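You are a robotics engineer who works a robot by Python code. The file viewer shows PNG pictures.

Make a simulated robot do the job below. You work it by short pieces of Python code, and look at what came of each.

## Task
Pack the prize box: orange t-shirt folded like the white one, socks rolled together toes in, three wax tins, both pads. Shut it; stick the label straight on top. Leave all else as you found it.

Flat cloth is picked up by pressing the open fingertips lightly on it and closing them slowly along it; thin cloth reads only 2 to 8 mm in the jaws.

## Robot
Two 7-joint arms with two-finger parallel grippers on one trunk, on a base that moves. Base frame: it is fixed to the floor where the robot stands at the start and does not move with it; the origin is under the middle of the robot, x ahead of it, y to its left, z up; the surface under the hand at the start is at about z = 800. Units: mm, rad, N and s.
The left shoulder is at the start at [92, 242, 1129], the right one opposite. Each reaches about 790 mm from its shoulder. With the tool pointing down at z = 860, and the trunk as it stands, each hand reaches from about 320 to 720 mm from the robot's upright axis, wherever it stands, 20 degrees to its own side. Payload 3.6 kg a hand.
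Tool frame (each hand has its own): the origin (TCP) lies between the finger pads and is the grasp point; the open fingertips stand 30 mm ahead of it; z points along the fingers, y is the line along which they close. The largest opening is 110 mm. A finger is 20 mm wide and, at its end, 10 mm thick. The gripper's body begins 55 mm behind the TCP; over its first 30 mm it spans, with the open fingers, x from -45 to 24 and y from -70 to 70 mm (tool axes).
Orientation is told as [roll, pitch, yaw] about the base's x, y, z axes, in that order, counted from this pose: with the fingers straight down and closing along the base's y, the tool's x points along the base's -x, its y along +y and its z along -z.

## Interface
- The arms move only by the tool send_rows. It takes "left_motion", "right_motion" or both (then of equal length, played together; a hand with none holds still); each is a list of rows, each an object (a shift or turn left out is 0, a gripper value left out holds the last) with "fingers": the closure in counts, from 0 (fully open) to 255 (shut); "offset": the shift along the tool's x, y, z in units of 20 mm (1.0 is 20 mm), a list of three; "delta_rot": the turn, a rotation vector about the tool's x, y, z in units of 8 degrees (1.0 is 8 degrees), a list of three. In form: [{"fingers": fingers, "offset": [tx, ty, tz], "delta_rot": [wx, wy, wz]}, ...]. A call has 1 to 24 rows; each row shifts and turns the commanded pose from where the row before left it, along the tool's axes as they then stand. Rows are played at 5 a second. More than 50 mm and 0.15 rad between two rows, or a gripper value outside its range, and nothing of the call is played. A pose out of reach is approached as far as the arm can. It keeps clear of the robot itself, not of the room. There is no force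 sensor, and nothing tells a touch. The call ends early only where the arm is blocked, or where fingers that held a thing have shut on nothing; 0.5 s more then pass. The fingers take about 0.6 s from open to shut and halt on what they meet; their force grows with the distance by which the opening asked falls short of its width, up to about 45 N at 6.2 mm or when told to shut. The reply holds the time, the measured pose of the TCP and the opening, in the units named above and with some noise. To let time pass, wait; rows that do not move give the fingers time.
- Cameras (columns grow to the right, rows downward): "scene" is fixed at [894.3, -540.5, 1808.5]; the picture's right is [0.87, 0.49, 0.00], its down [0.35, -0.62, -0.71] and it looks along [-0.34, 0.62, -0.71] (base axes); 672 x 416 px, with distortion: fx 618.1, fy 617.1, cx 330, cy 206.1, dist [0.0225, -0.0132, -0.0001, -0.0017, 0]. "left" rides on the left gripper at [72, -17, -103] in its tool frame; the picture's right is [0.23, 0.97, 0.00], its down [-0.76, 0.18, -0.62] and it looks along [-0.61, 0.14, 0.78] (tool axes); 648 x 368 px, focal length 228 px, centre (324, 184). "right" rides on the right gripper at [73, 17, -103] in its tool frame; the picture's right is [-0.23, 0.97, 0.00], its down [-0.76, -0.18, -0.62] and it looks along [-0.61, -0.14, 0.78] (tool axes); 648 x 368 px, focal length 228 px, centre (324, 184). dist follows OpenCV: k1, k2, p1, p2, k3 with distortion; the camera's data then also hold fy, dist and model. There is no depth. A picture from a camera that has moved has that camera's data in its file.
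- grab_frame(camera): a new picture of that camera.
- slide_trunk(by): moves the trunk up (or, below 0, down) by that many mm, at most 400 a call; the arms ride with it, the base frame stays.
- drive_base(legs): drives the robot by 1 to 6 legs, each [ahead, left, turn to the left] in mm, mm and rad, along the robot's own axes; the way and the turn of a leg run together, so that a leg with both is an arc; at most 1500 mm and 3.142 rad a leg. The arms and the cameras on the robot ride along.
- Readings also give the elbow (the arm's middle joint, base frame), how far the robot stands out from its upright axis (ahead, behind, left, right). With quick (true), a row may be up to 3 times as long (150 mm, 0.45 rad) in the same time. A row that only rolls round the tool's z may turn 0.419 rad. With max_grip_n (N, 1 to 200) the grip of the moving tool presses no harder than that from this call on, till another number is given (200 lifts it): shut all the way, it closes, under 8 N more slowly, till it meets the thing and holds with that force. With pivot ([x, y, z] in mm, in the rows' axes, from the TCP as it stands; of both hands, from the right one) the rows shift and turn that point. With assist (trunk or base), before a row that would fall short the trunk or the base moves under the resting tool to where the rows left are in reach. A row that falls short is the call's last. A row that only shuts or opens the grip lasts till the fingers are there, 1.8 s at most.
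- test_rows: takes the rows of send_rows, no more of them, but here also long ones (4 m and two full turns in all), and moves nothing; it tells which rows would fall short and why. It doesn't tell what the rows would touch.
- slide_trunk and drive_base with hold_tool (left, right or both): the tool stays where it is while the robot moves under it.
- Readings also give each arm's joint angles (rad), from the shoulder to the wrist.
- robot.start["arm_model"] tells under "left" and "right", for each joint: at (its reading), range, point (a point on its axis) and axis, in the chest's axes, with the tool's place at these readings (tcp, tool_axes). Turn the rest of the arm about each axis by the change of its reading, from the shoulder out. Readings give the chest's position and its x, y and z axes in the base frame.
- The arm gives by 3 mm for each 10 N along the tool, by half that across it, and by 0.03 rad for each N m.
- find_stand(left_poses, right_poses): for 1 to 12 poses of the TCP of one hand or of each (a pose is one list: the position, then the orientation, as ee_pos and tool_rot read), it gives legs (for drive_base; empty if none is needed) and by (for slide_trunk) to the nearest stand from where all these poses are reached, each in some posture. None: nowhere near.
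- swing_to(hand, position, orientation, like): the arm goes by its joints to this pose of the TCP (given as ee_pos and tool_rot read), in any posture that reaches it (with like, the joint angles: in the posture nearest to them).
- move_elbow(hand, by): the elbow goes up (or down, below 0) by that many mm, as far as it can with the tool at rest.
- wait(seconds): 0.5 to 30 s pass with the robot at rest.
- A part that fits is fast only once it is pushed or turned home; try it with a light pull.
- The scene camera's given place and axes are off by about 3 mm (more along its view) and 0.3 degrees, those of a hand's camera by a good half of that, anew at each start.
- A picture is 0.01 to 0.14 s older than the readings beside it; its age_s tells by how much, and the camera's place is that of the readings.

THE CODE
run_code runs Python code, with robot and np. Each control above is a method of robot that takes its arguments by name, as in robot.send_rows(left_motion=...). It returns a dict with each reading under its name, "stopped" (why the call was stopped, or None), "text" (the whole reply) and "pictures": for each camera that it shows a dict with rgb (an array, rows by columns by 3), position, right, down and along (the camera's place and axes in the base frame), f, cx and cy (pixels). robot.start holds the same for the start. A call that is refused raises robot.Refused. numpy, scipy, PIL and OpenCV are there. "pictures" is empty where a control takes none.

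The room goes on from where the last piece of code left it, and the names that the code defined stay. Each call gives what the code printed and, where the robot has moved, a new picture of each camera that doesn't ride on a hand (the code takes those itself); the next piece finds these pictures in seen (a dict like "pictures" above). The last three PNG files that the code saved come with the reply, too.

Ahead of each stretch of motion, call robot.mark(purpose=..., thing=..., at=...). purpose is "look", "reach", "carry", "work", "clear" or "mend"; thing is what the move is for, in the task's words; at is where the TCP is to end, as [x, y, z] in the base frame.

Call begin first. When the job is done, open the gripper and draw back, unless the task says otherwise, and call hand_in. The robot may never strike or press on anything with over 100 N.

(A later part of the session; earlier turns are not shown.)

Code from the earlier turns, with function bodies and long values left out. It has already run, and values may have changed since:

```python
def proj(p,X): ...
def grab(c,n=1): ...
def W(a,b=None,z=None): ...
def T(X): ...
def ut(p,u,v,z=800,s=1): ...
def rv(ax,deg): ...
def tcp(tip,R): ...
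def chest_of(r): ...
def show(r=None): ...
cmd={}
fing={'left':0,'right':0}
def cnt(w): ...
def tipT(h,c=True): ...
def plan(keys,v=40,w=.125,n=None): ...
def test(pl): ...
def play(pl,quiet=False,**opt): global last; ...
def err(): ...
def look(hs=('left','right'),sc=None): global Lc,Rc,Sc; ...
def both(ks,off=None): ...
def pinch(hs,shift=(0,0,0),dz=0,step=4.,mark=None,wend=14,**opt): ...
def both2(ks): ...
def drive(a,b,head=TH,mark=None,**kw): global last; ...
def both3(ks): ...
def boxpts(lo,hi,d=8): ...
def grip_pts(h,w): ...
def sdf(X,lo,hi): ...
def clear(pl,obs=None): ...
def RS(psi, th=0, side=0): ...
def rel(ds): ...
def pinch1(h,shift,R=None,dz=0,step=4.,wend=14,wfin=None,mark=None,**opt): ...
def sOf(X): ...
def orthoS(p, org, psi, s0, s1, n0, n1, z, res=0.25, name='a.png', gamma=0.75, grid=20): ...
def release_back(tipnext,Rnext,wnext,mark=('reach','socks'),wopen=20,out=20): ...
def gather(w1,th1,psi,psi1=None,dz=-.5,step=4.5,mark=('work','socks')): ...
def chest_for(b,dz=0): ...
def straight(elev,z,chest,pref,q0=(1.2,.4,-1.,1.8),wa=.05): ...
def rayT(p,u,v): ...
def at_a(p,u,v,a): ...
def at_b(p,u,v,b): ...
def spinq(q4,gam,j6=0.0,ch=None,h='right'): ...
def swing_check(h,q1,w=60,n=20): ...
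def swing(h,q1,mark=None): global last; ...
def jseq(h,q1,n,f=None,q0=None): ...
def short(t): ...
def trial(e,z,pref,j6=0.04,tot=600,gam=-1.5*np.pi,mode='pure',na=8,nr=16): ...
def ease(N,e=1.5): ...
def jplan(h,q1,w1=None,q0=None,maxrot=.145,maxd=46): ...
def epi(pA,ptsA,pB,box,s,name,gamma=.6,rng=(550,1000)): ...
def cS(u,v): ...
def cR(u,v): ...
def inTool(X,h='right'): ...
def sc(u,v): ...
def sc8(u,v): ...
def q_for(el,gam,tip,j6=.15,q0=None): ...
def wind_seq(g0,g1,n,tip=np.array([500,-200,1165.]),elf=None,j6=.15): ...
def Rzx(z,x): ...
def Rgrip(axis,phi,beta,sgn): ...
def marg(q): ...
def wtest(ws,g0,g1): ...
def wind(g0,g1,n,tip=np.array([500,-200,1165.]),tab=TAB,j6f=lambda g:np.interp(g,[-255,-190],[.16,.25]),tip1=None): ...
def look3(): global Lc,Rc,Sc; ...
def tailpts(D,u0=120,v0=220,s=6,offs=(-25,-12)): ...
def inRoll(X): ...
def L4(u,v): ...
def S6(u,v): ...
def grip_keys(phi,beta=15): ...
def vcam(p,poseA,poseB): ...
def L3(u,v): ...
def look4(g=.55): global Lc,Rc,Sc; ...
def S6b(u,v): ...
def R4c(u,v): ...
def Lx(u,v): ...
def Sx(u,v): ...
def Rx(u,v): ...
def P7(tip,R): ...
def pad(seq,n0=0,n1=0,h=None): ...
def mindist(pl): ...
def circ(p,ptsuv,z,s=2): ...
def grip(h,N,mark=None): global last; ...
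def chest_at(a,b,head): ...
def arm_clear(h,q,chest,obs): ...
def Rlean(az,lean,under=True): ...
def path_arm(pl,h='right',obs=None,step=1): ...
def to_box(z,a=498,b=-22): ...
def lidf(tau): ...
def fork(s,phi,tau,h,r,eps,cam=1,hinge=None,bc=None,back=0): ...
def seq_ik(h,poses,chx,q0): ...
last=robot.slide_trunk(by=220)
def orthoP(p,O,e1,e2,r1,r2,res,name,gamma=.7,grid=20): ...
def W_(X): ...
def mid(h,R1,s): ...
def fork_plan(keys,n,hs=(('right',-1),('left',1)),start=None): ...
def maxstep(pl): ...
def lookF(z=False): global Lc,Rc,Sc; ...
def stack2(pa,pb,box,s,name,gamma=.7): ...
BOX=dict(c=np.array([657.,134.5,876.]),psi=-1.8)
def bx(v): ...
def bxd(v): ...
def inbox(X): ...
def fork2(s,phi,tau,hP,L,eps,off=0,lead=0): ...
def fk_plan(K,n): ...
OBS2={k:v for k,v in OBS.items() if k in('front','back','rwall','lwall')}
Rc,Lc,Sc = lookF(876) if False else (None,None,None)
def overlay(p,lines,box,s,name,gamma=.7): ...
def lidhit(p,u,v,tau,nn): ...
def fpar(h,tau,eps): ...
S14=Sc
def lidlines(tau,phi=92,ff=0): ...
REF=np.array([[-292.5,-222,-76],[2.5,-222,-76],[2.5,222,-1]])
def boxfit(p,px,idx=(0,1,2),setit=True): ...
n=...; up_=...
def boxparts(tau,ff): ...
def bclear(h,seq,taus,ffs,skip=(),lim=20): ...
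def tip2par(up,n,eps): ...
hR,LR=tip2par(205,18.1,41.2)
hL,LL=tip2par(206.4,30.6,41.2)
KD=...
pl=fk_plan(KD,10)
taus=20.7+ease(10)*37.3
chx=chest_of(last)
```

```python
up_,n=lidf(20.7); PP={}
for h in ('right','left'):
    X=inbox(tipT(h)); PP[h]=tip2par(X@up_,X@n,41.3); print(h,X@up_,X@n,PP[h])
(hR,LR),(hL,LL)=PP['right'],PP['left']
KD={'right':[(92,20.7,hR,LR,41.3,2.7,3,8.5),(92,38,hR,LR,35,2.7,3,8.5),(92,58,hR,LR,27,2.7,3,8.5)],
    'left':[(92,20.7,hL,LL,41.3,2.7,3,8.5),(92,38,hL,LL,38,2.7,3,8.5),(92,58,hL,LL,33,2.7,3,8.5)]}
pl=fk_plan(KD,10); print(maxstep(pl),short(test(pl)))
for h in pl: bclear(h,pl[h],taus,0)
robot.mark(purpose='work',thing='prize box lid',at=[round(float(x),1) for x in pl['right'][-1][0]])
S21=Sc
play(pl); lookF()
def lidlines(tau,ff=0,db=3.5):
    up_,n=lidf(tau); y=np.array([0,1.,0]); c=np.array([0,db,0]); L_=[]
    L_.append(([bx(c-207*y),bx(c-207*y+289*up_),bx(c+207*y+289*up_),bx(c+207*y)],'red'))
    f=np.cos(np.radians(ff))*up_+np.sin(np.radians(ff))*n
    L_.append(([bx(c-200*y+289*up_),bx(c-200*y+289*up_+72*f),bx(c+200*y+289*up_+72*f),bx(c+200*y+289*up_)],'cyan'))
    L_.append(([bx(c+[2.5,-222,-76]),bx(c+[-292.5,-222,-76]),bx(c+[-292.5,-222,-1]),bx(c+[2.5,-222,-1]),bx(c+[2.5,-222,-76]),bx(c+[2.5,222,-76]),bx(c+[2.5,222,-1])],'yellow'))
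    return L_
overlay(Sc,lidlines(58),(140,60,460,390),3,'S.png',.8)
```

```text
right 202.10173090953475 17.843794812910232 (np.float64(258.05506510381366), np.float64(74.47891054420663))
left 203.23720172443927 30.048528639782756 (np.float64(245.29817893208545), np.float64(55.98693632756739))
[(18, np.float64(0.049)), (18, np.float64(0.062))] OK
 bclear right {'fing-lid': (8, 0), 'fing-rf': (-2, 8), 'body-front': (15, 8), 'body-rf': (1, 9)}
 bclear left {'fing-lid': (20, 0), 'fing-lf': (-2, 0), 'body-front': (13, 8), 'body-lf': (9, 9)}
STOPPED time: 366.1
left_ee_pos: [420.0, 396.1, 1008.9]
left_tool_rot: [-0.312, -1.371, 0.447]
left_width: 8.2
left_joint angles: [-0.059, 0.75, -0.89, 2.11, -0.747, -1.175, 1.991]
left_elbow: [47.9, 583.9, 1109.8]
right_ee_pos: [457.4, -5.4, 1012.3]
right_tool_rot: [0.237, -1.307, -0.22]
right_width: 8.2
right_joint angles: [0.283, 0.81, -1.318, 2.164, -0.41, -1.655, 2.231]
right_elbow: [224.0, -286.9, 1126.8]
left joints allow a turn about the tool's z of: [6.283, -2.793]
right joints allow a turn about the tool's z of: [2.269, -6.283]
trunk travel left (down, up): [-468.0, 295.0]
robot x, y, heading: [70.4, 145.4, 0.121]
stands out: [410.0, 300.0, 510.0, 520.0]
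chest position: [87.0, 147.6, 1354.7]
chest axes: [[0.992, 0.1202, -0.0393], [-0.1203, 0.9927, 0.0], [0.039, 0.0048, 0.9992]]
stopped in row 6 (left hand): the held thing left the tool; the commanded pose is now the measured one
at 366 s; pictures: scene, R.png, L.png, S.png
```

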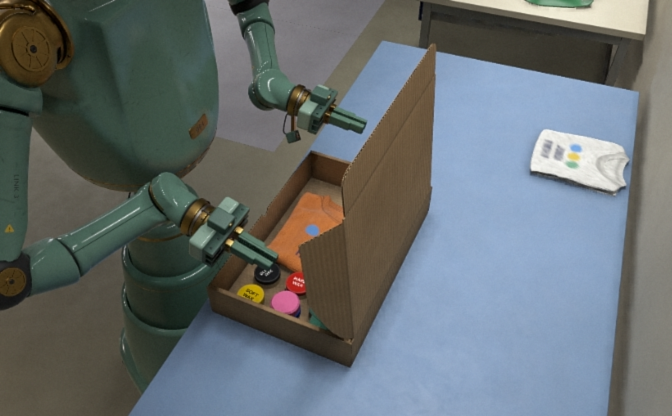

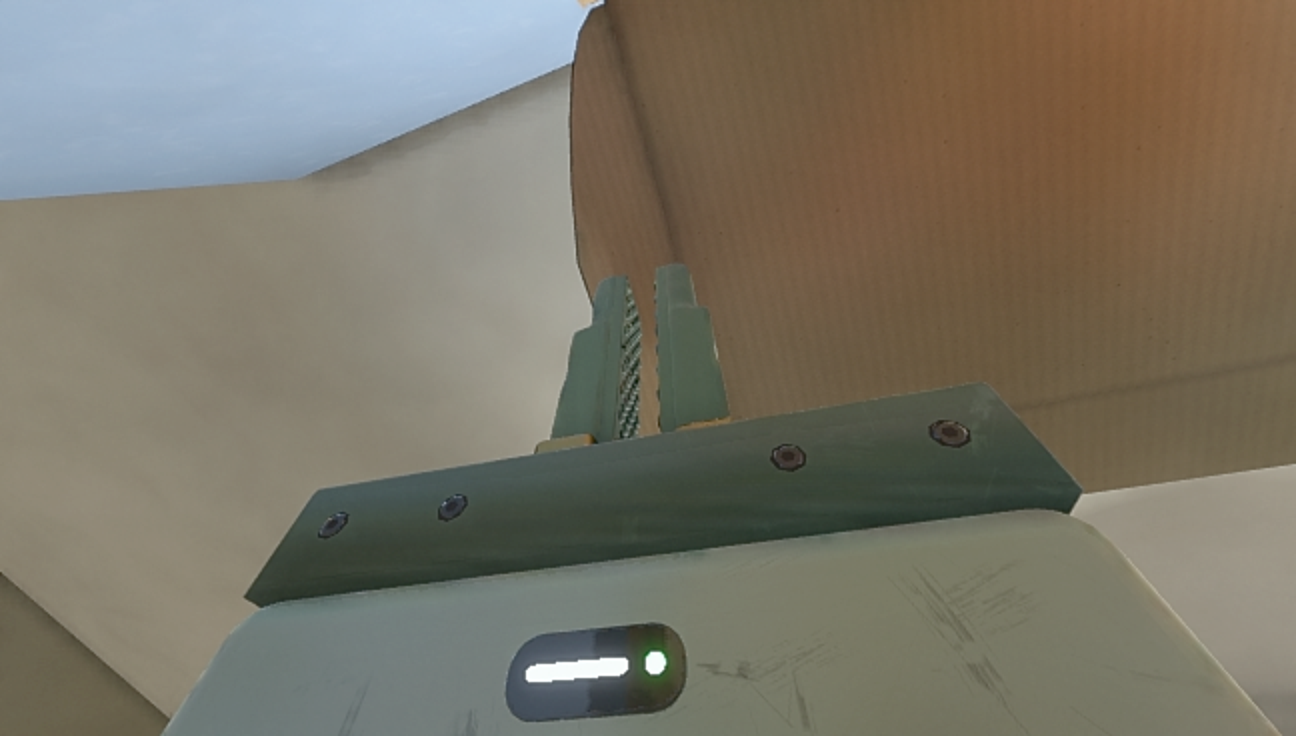

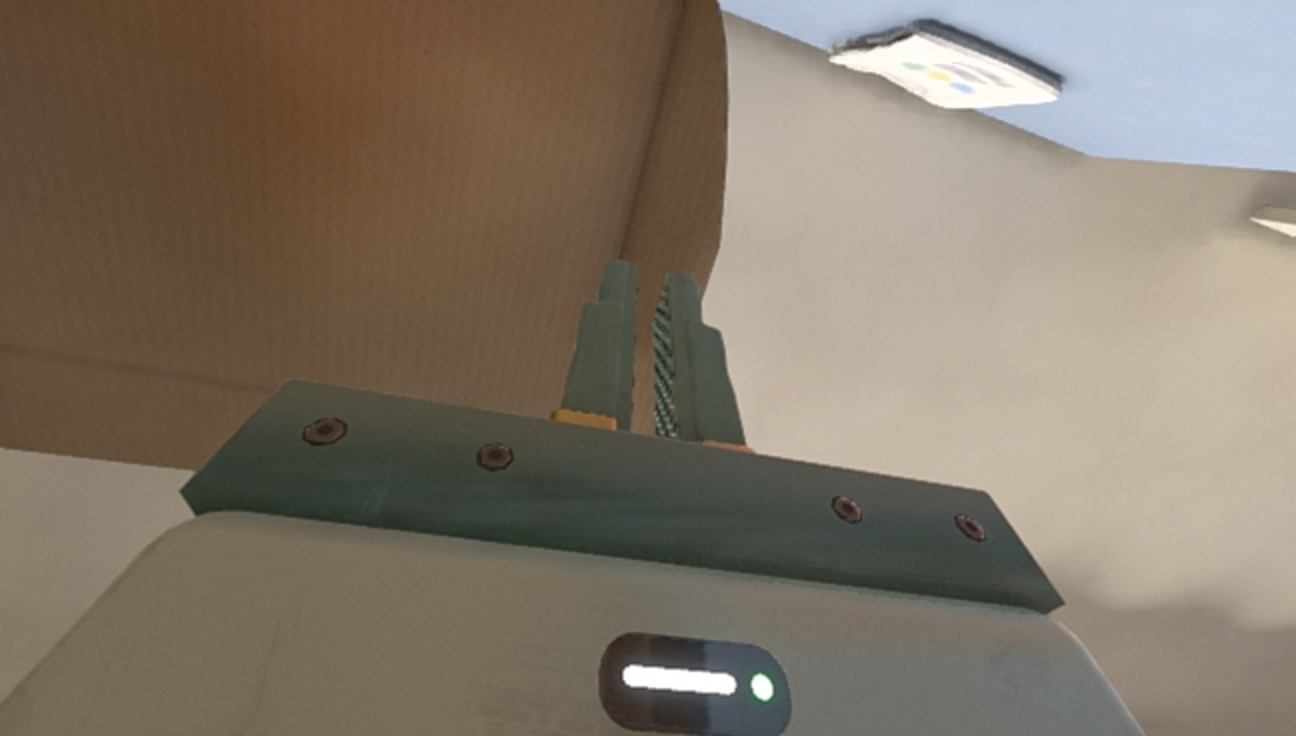

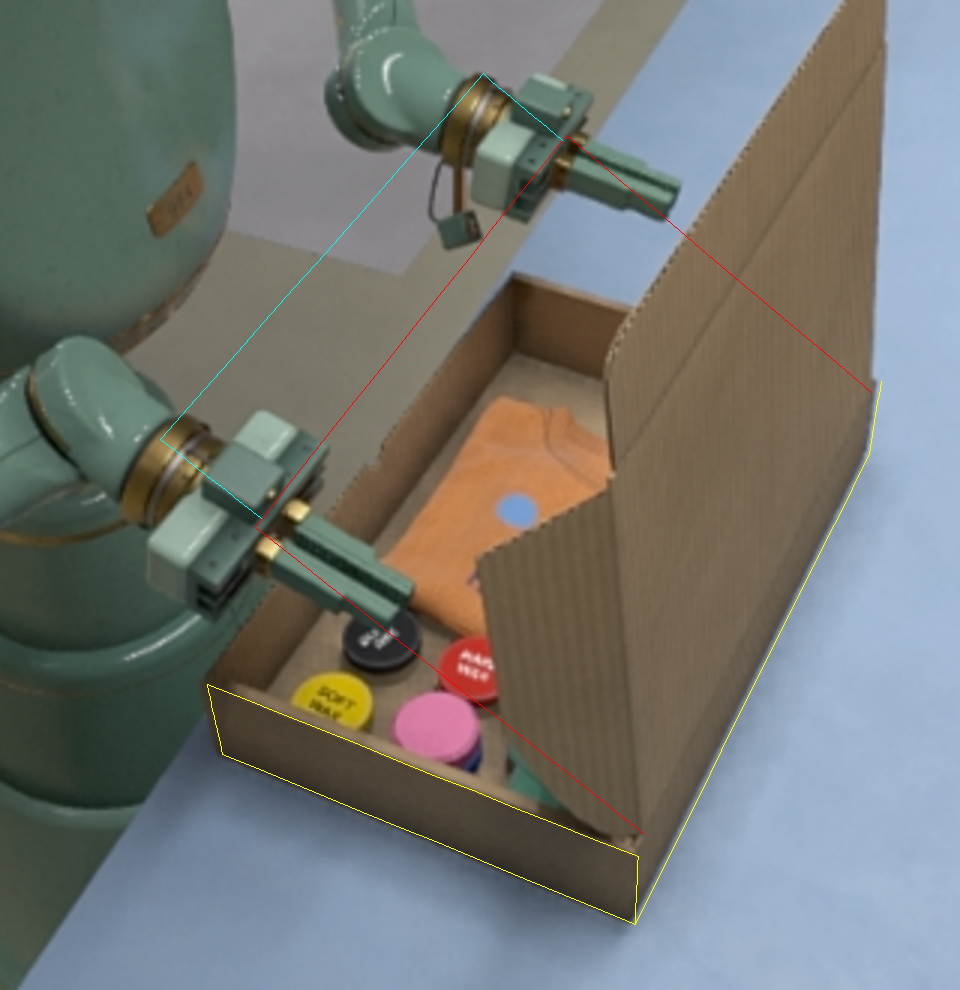

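```python
show(); print(fing)
def fulllines(tau,phiR,phiL,ff=0,db=0):
    up_,n=lidf(tau); y=np.array([0,1.,0]); c=np.array([0,db,0]); L_=lidlines(tau,ff,db)
    for s,ph in ((-1,phiR),(1,phiL)):
        f=np.cos(np.radians(ph))*s*y+np.sin(np.radians(ph))*n
        L_.append(([bx(c+s*206*y+u*up_+d*f) for u,d in ((2,0),(2,15),(20,31),(40,42),(60,51),(80,58),(100,63),(120,66),(140,67),(262,67),(282,0))],'lime'))
    return L_
overlay(Sc,fulllines(3,65,65,0,3.5),(270,30,460,380),3,'S.png',.8)
overlay(Rc,fulllines(3,65,65),(0,0,648,368),2,'R.png',.7)
overlay(Lc,fulllines(3,65,65),(0,0,648,368),2,'L.png',.7)
```

```text
stopped: stopped in row 6 (left hand): the held thing left the tool; the commanded pose is now the measured one t 366.1
left tipT [ 494.   343.  1003.2] zT [0.982, 0.008, -0.189] yT [-0.02, 1.0, -0.06] w 8.2 q [-0.06, 0.75, -0.89, 2.11, -0.75, -1.18, 1.99] elb [ 117.7  573.9 1109.8]
right tipT [ 482.3  -63.1 1004.7] zT [0.963, -0.092, -0.253] yT [0.11, 0.99, 0.06] w 8.2 q [0.28, 0.81, -1.32, 2.16, -0.41, -1.66, 2.23] elb [ 187.9 -311.7 1126.8]
base [ 87.4 135.9] 0.03 chest [ 104.1  136.1 1354.7] [-468.0, 295.0]
{'left': 235, 'right': 235}
at 366 s; pictures: S.png, R.png, L.png
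```

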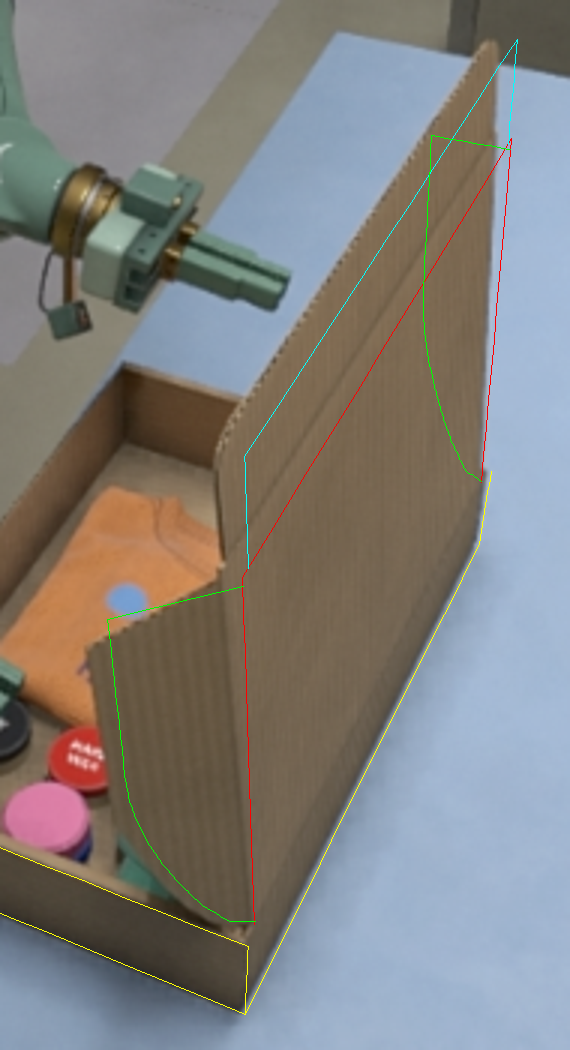

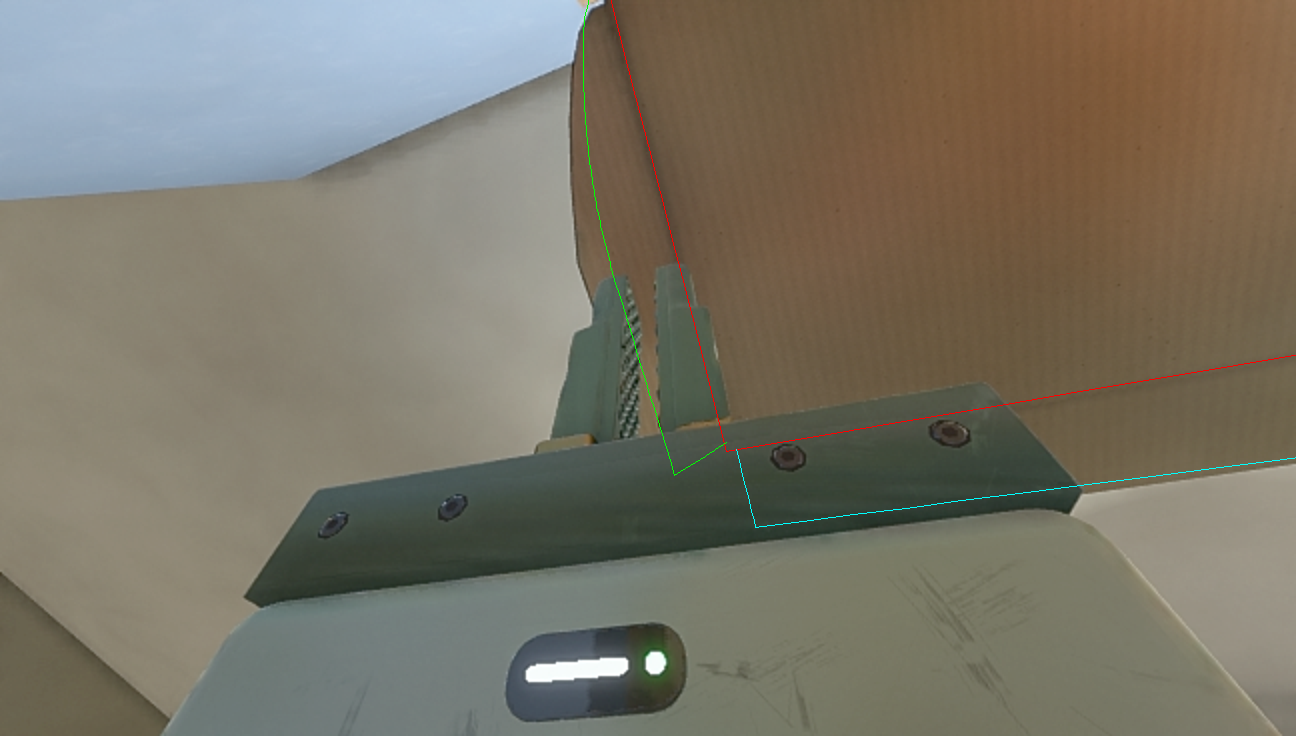

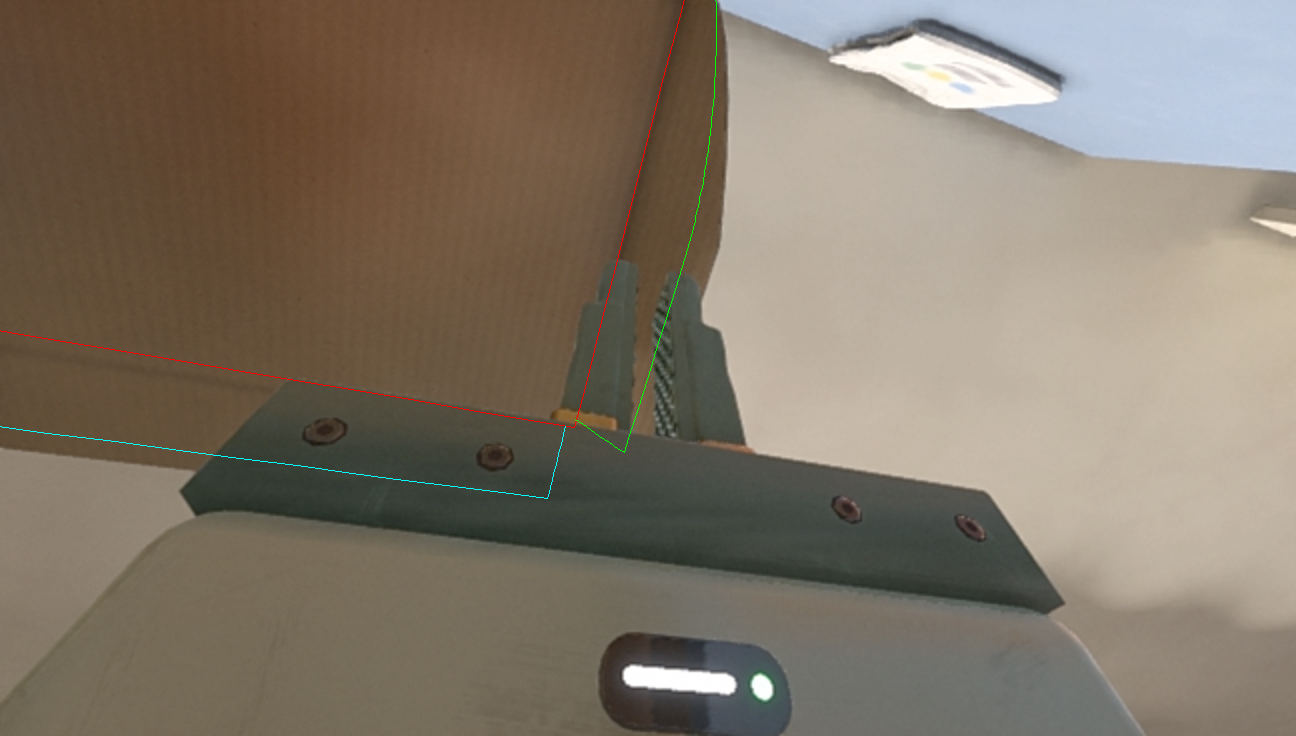

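```python
Sa=Sc; Rc=grab('right',2); Lc=grab('left',2); Sc=grab('scene',3)
overlay(Sc,fulllines(5.5,55,55,0,3.5),(270,30,460,380),3,'S.png',.8)
overlay(Rc,fulllines(5.5,55,55),(0,0,648,368),2,'R.png',.7)
overlay(Lc,fulllines(5.5,55,55),(0,0,648,368),2,'L.png',.7)
```

```text
at 366 s; pictures: S.png, R.png, L.png
```

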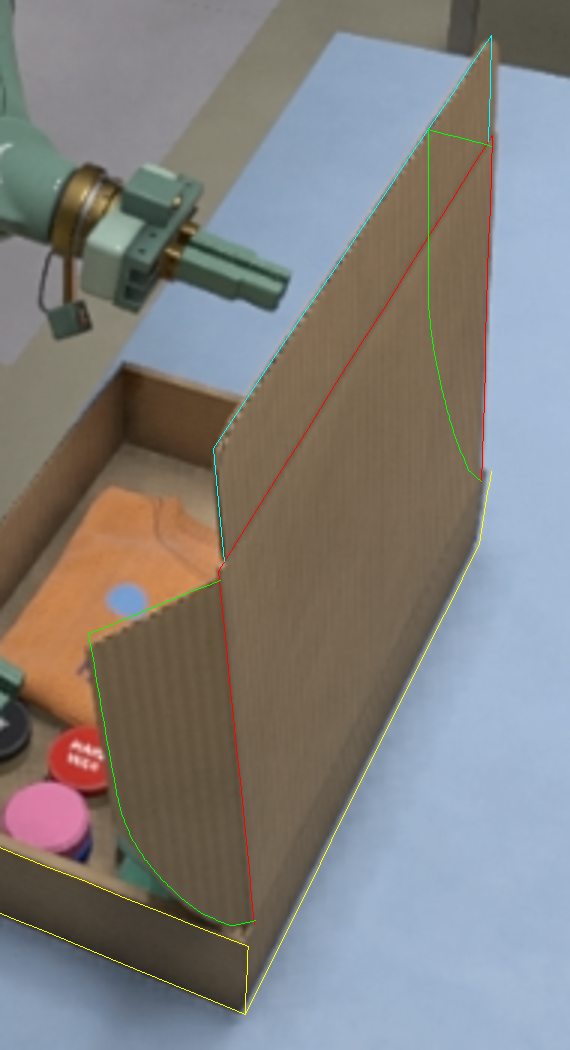

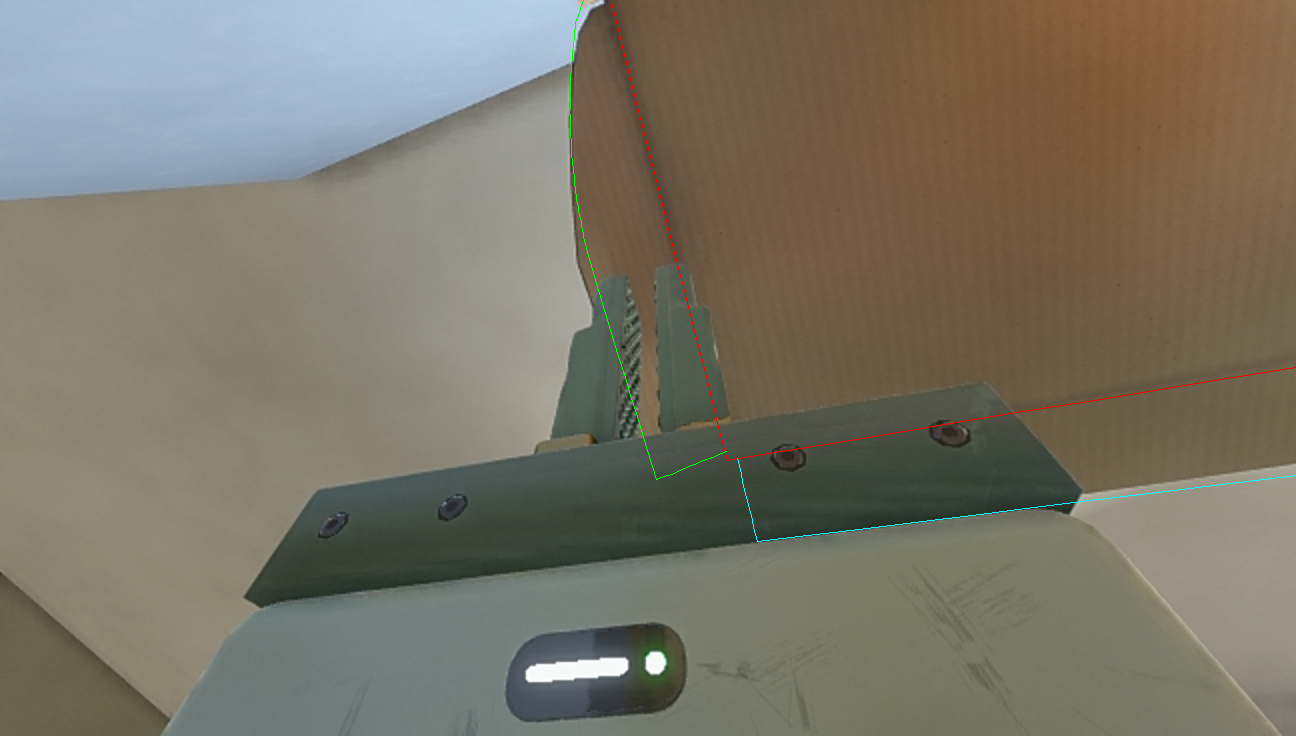

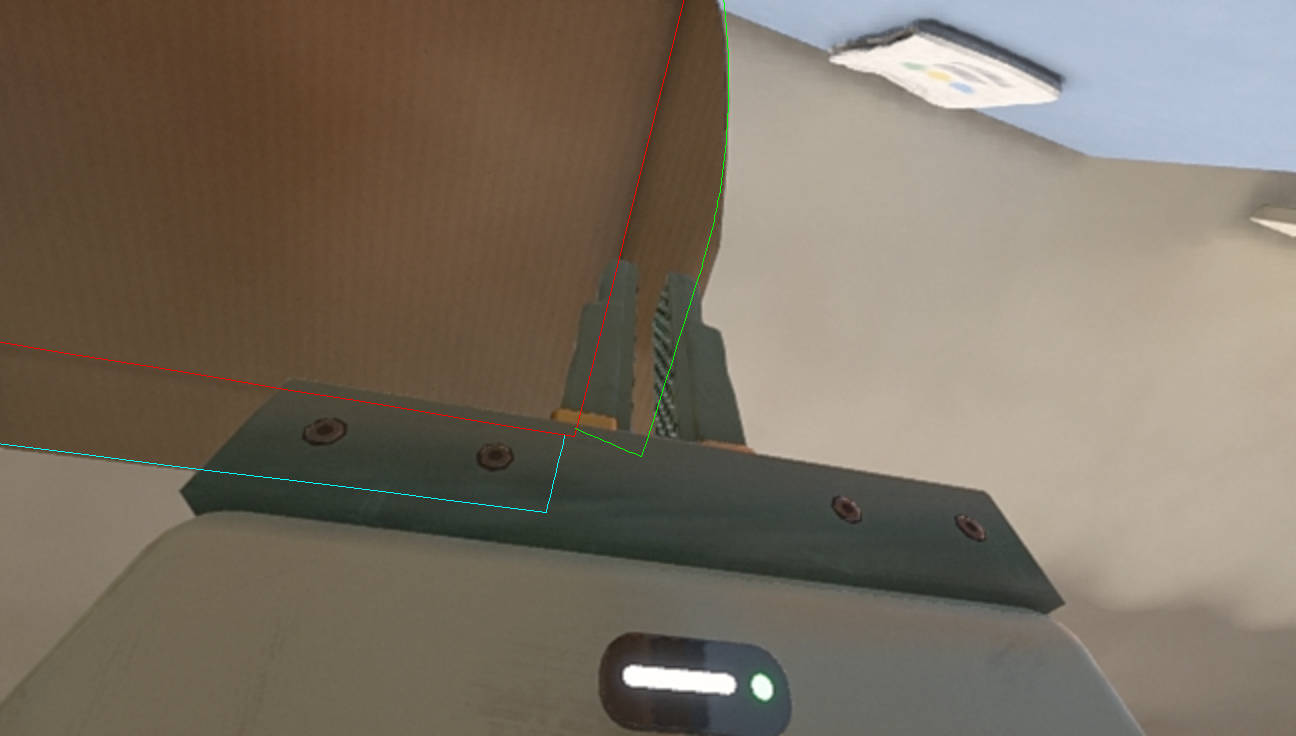

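```python
HALF=207.
GR={'right':tip2par(228,43,37)+(37,),'left':tip2par(224,47,45.5)+(45.5,)}; SG={'right':-1,'left':1}
def pin(h,phi,tau,back=0): hP,L,e=GR[h]; return fork2(SG[h],phi,tau,hP,L-back,e,0,0)
chx=chest_of(last)
for h in GR:
    poses=[pin(h,54,5.5,50),pin(h,54,5.5),pin(h,75,5.5),pin(h,93,9)]+[pin(h,93,t) for t in (20,30,40,50,58)]
    r=seq_ik(h,poses,chx,last[h+'_joint angles']); print(h,r[:3]); print(np.round(r[3],2).tolist()); print(poses[0][0],poses[1][0],poses[-1][0])
    tp,R_=poses[-1]; bclear(h,[(tcp(tp,R_),R_,cnt(3))]*12,58,np.linspace(0,105,12) if h=='left' else 0,lim=30)
keys={h:[pin(h,54,5.5,55)+(30,),pin(h,54,5.5)+(30,)] for h in GR}
pl=plan(keys,35); print(len(pl['left']),short(test(pl)))
for h in pl: print([np.round(T(p+30*R[:,2])).tolist() for p,R,f in pl[h]])
```

```text
right (0, np.float64(0.09), np.int64(4))
[[0.84, 1.25, -0.89, 2.25, 1.36, -1.17, 0.72], [0.81, 1.11, -0.94, 2.13, 1.25, -1.15, 0.69], [0.77, 0.96, -0.93, 2.24, 1.03, -1.54, 1.34], [0.68, 0.77, -0.94, 2.3, 0.9, -1.98, 1.83], [0.53, 0.85, -1.1, 2.42, 0.44, -1.87, 1.94], [0.41, 0.88, -1.29, 2.4, -0.02, -1.8, 2.08], [0.32, 0.86, -1.44, 2.25, -0.42, -1.78, 2.27], [0.23, 0.79, -1.5, 2.02, -0.71, -1.82, 2.5], [0.16, 0.69, -1.49, 1.78, -0.89, -1.88, 2.69]]
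[ 547.2 -112.6 1137. ] [ 576.1  -96.3 1099.6] [418.  -61.  960.4]
 bclear right {'fing-rf': (-2, 0)}
left (0, np.float64(0.17), np.int64(4))
[[0.53, 1.25, -0.64, 2.15, 1.36, -0.88, 0.34], [0.57, 1.07, -0.7, 2.03, 1.27, -0.93, 0.32], [0.44, 0.87, -0.6, 2.2, 0.85, -1.32, 0.98], [0.32, 0.62, -0.59, 2.28, 0.54, -1.68, 1.34], [0.11, 0.74, -0.69, 2.35, 0.05, -1.39, 1.47], [-0.05, 0.79, -0.79, 2.28, -0.47, -1.2, 1.73], [-0.12, 0.78, -0.9, 2.11, -0.95, -1.19, 2.11], [-0.13, 0.71, -0.99, 1.85, -1.29, -1.32, 2.49], [-0.11, 0.61, -1.02, 1.59, -1.47, -1.48, 2.78]]
[ 565.1  392.7 1127.4] [ 596.1  370.1 1095.3] [439.3 347.7 954.9]
 bclear left {'fing-ff': (6, 11), 'fing-lf': (-2, 0), 'body-front': (18, 0), 'body-lw': (24, 0), 'body-ff': (8, 7)}
11 OK
[[485.0, -70.0, 1023.0], [489.0, -78.0, 1043.0], [495.0, -86.0, 1064.0], [502.0, -94.0, 1085.0], [510.0, -101.0, 1104.0], [519.0, -107.0, 1120.0], [529.0, -111.0, 1133.0], [539.0, -114.0, 1140.0], [550.0, -113.0, 1138.0], [565.0, -104.0, 1117.0], [576.0, -96.0, 1100.0]]
[[496.0, 351.0, 1020.0], [501.0, 359.0, 1039.0], [508.0, 367.0, 1058.0], [516.0, 375.0, 1078.0], [525.0, 382.0, 1096.0], [535.0, 388.0, 1111.0], [545.0, 392.0, 1123.0], [556.0, 395.0, 1130.0], [568.0, 393.0, 1128.0], [585.0, 381.0, 1110.0], [596.0, 370.0, 1095.0]]
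at 366 s; pictures: scene
```

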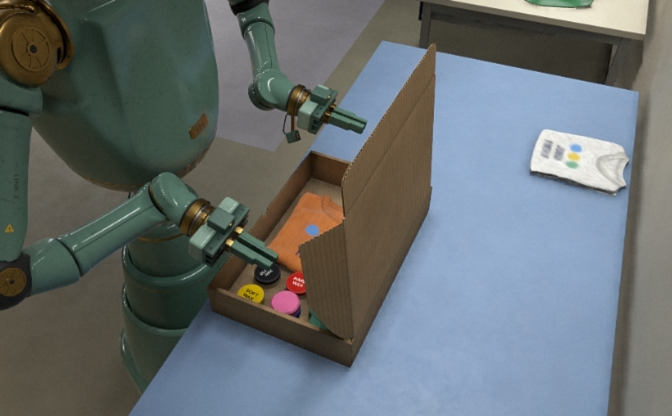

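```python
def fdir(h,phi,tau):
    up_,n=lidf(tau); a=np.radians(phi); return bxd(np.cos(a)*np.array([0,SG[h],0.])+np.sin(a)*n)
keys={}
for h in GR:
    tp,R_=pin(h,54,5.5); f=fdir(h,54,5.5)
    keys[h]=[(tp+50*f+[0,0,-5],R_,32),(tp,R_,32)]
pl=plan(keys,[40,25]); print(len(pl['left']),short(test(pl)))
# flap clearance on the way in
for h in pl:
    up_,n=lidf(5.5); f=fdir(h,54,5.5); g=np.cross(bxd(up_),f); O=bx([0,SG[h]*207,0]); d=[]
    for p,R,fc in pl[h]:
        F,B=grip_pts(h,110*(1-fc/255)); Y=T(p+np.vstack([F,B])@R.T)-O
        d.append(round(sdf(np.c_[Y@bxd(up_),Y@f,Y@g],[60,0,-1.5],[265,67,1.5]).min()))
    print(h,d)
robot.mark(purpose='mend',thing='prize box side flaps',at=[round(float(x),1) for x in pl['right'][-1][0]])
play(pl); lookF()
overlay(Rc,fulllines(5.5,54,54),(160,0,490,260),4,'R.png',.7)
overlay(Lc,fulllines(5.5,54,54),(160,0,490,260),4,'L.png',.7)
```

```text
12 OK
right [79, 72, 62, 53, 45, 37, 31, 26, 21, 12, 13, 14]
left [88, 80, 70, 60, 51, 43, 36, 30, 25, 13, 13, 14]
rows 12
stopped: None t 369.2
left tipT [ 596.1  369.6 1095.4] zT [0.62, -0.452, -0.642] yT [0.63, 0.78, 0.06] w 32.3 q [0.96, 1.19, -1.2, 2.03, 1.2, -0.71, 0.43] elb [ 242.9  657.6 1277. ]
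right tipT [ 576.8  -97.  1100.1] zT [0.581, 0.326, -0.746] yT [-0.54, 0.84, -0.06] w 33.0 q [1.16, 1.18, -1.36, 2.13, 1.2, -0.98, 0.77] elb [ 256.7 -383.7 1297.1]
base [ 87.4 135.9] 0.03 chest [ 104.5  136.  1354.9] [-468.0, 295.0]
 err left [-0.  -0.5  0. ] [-0.001, -0.001, -0.002]
 err right [ 0.7 -0.7  0.5] [0.002, -0.003, -0.002]
at 369 s; pictures: scene, R.png, L.png
```

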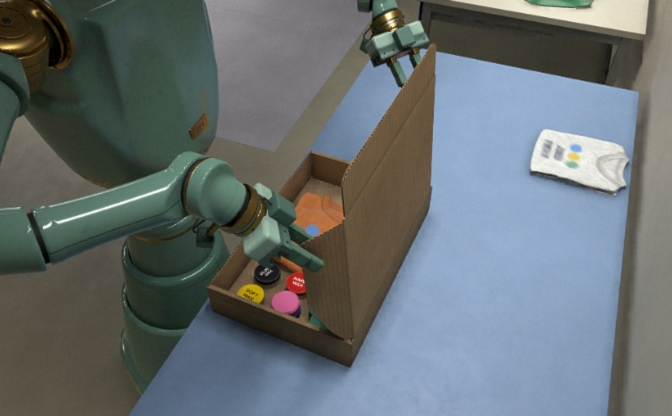

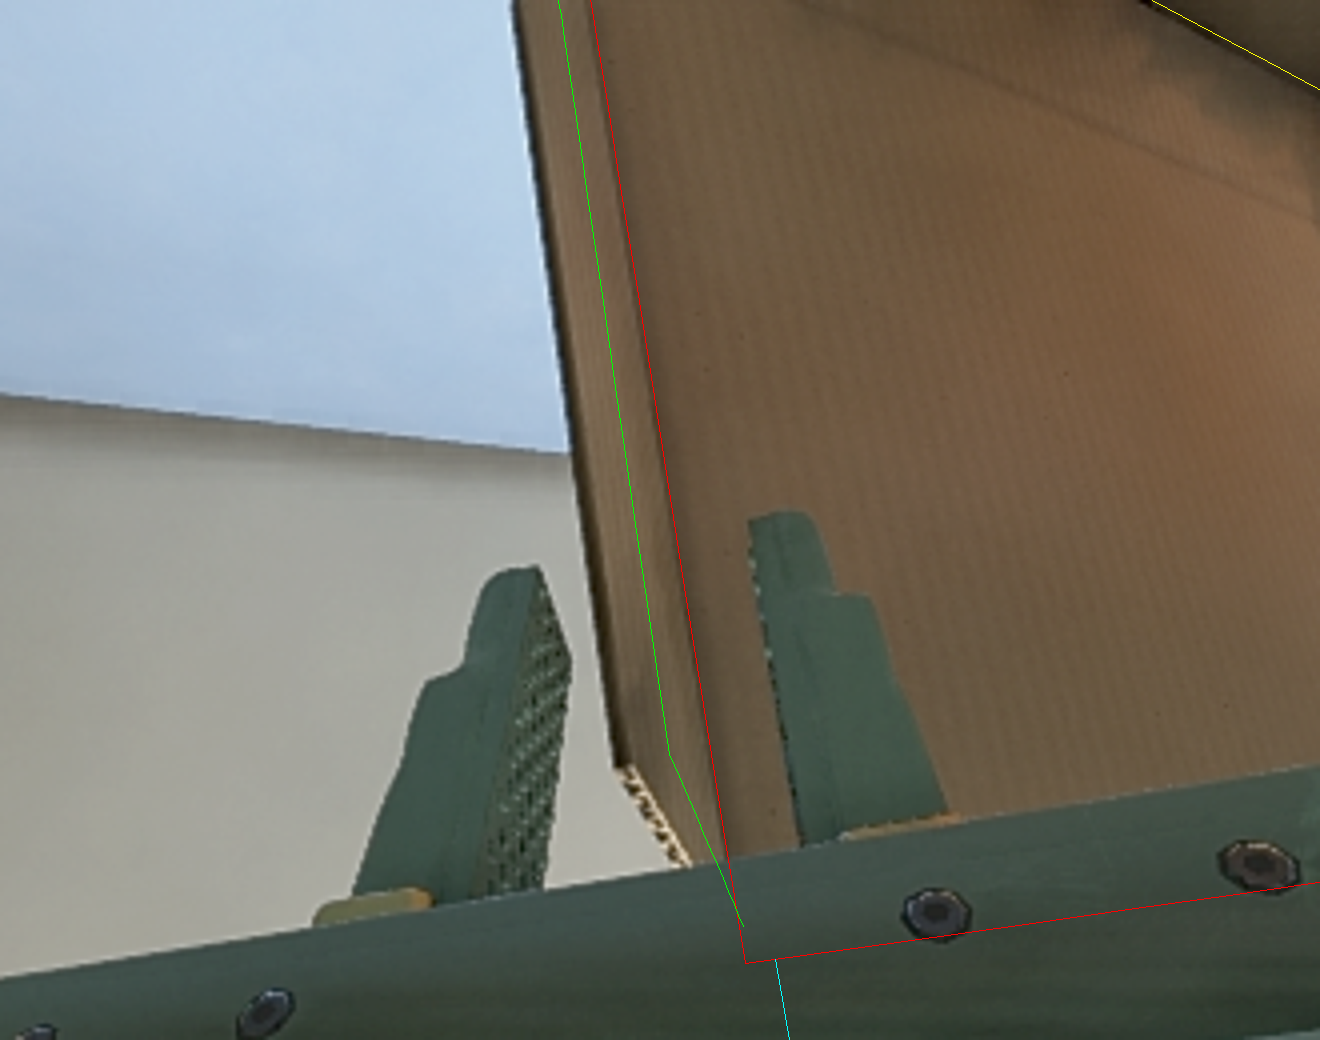

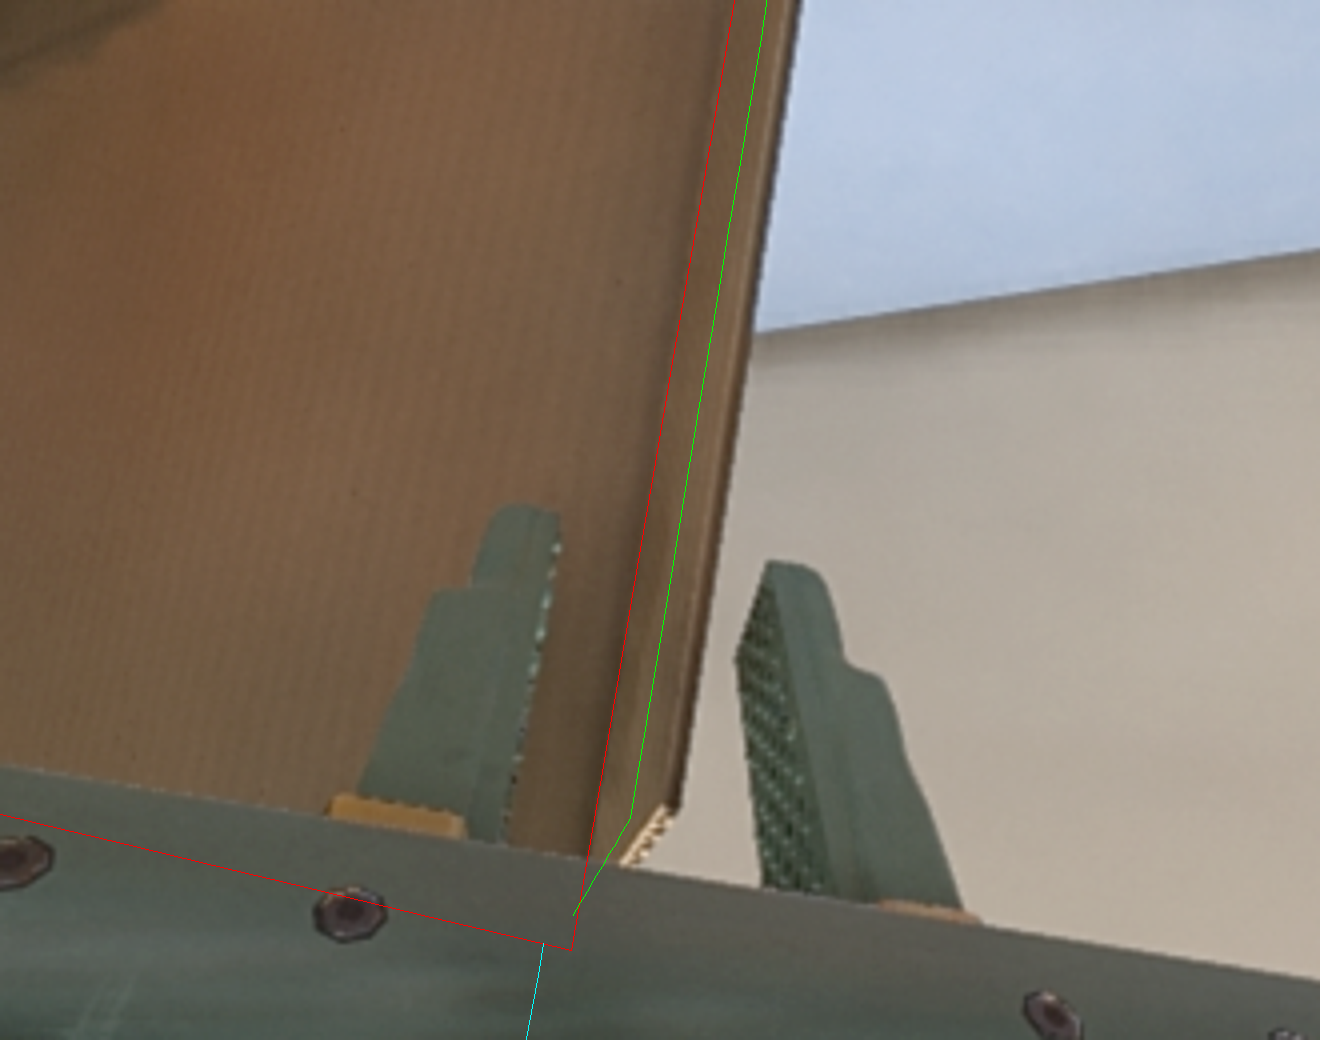

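```python
robot.mark(purpose='work',thing='prize box side flaps',at=[round(float(x),1) for x in tcp(*pin('right',93,9))])
last=robot.send_rows(left_motion=[{'fingers':253}],right_motion=[{'fingers':253}],max_grip_n=25); fing['left']=fing['right']=253
print(last['stopped'],last['left_width'],last['right_width']); err()
KF={h:[(54,5.5,GR[h][0],GR[h][1],GR[h][2],0,0,0.86),(80,5.5,GR[h][0],GR[h][1],GR[h][2],0,0,0.86),(93,9,GR[h][0],GR[h][1],GR[h][2],0,0,0.86),(93,22,GR[h][0],GR[h][1],GR[h][2],0,0,0.86)] for h in ('right','left')}
pl=fk_plan(KF,12); print(maxstep(pl),short(test(pl)),pl['left'][0][2])
lookF(True)
```

```text
None 2.4 2.4
 err left [-0.2 -0.2  0.5] [-0.002, 0.003, -0.002]
 err right [ 0.4 -0.   0.1] [-0.004, -0.006, -0.001]
[(18, np.float64(0.121)), (18, np.float64(0.121))] OK 253
at 371 s; pictures: scene, R.png, L.png
```

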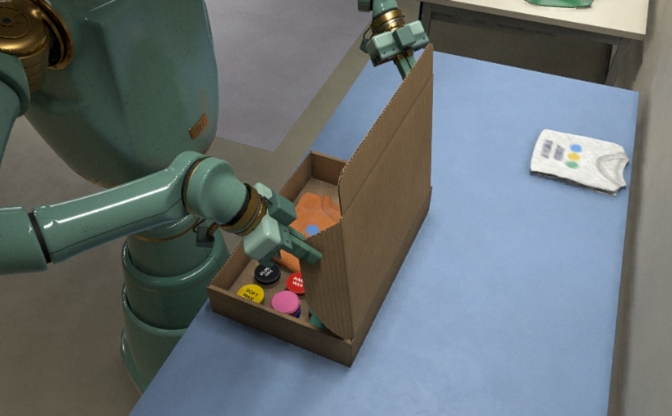

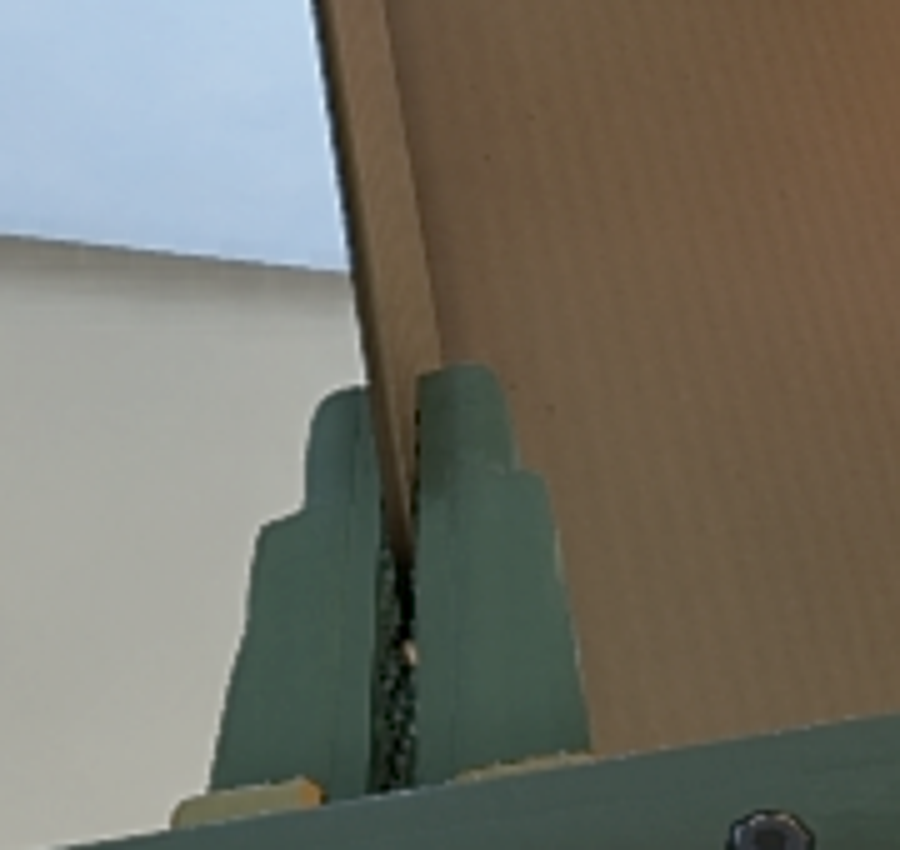

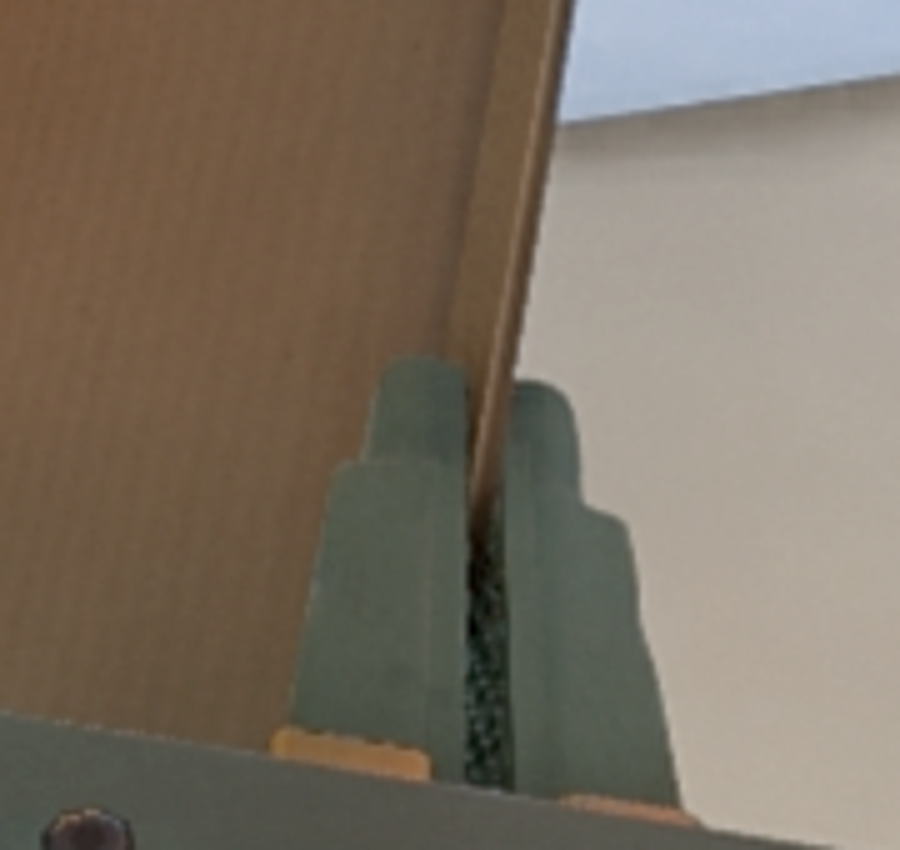

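```python
play(pl); lookF()
overlay(Sc,fulllines(22,93,93,0,3.5),(180,20,460,390),3,'S.png',.8)
overlay(Rc,fulllines(22,93,93),(160,0,490,260),3,'R.png',.7)
overlay(Lc,fulllines(22,93,93),(160,0,490,260),3,'L.png',.7)
```

```text
rows 12
stopped: None t 373.5
left tipT [ 527.2  343.9 1069.7] zT [0.929, -0.008, -0.369] yT [-0.0, 1.0, -0.03] w 2.4 q [0.49, 0.95, -1.21, 2.35, 0.0, -1.54, 1.95] elb [ 222.7  616.6 1176. ]
right tipT [ 509.3  -67.1 1072.2] zT [0.858, -0.085, -0.506] yT [0.11, 0.99, 0.01] w 2.4 q [0.85, 0.91, -1.52, 2.42, 0.44, -1.95, 2.25] elb [ 281.  -334.1 1207.1]
base [ 87.4 135.9] 0.03 chest [ 104.1  135.8 1354.6] [-468.0, 295.0]
 err left [0.6 0.4 3.6] [-0.007, -0.015, 0.002]
 err right [ 0.5 -1.6  0.9] [-0.009, -0.01, -0.008]
at 374 s; pictures: scene, S.png, R.png, L.png
```

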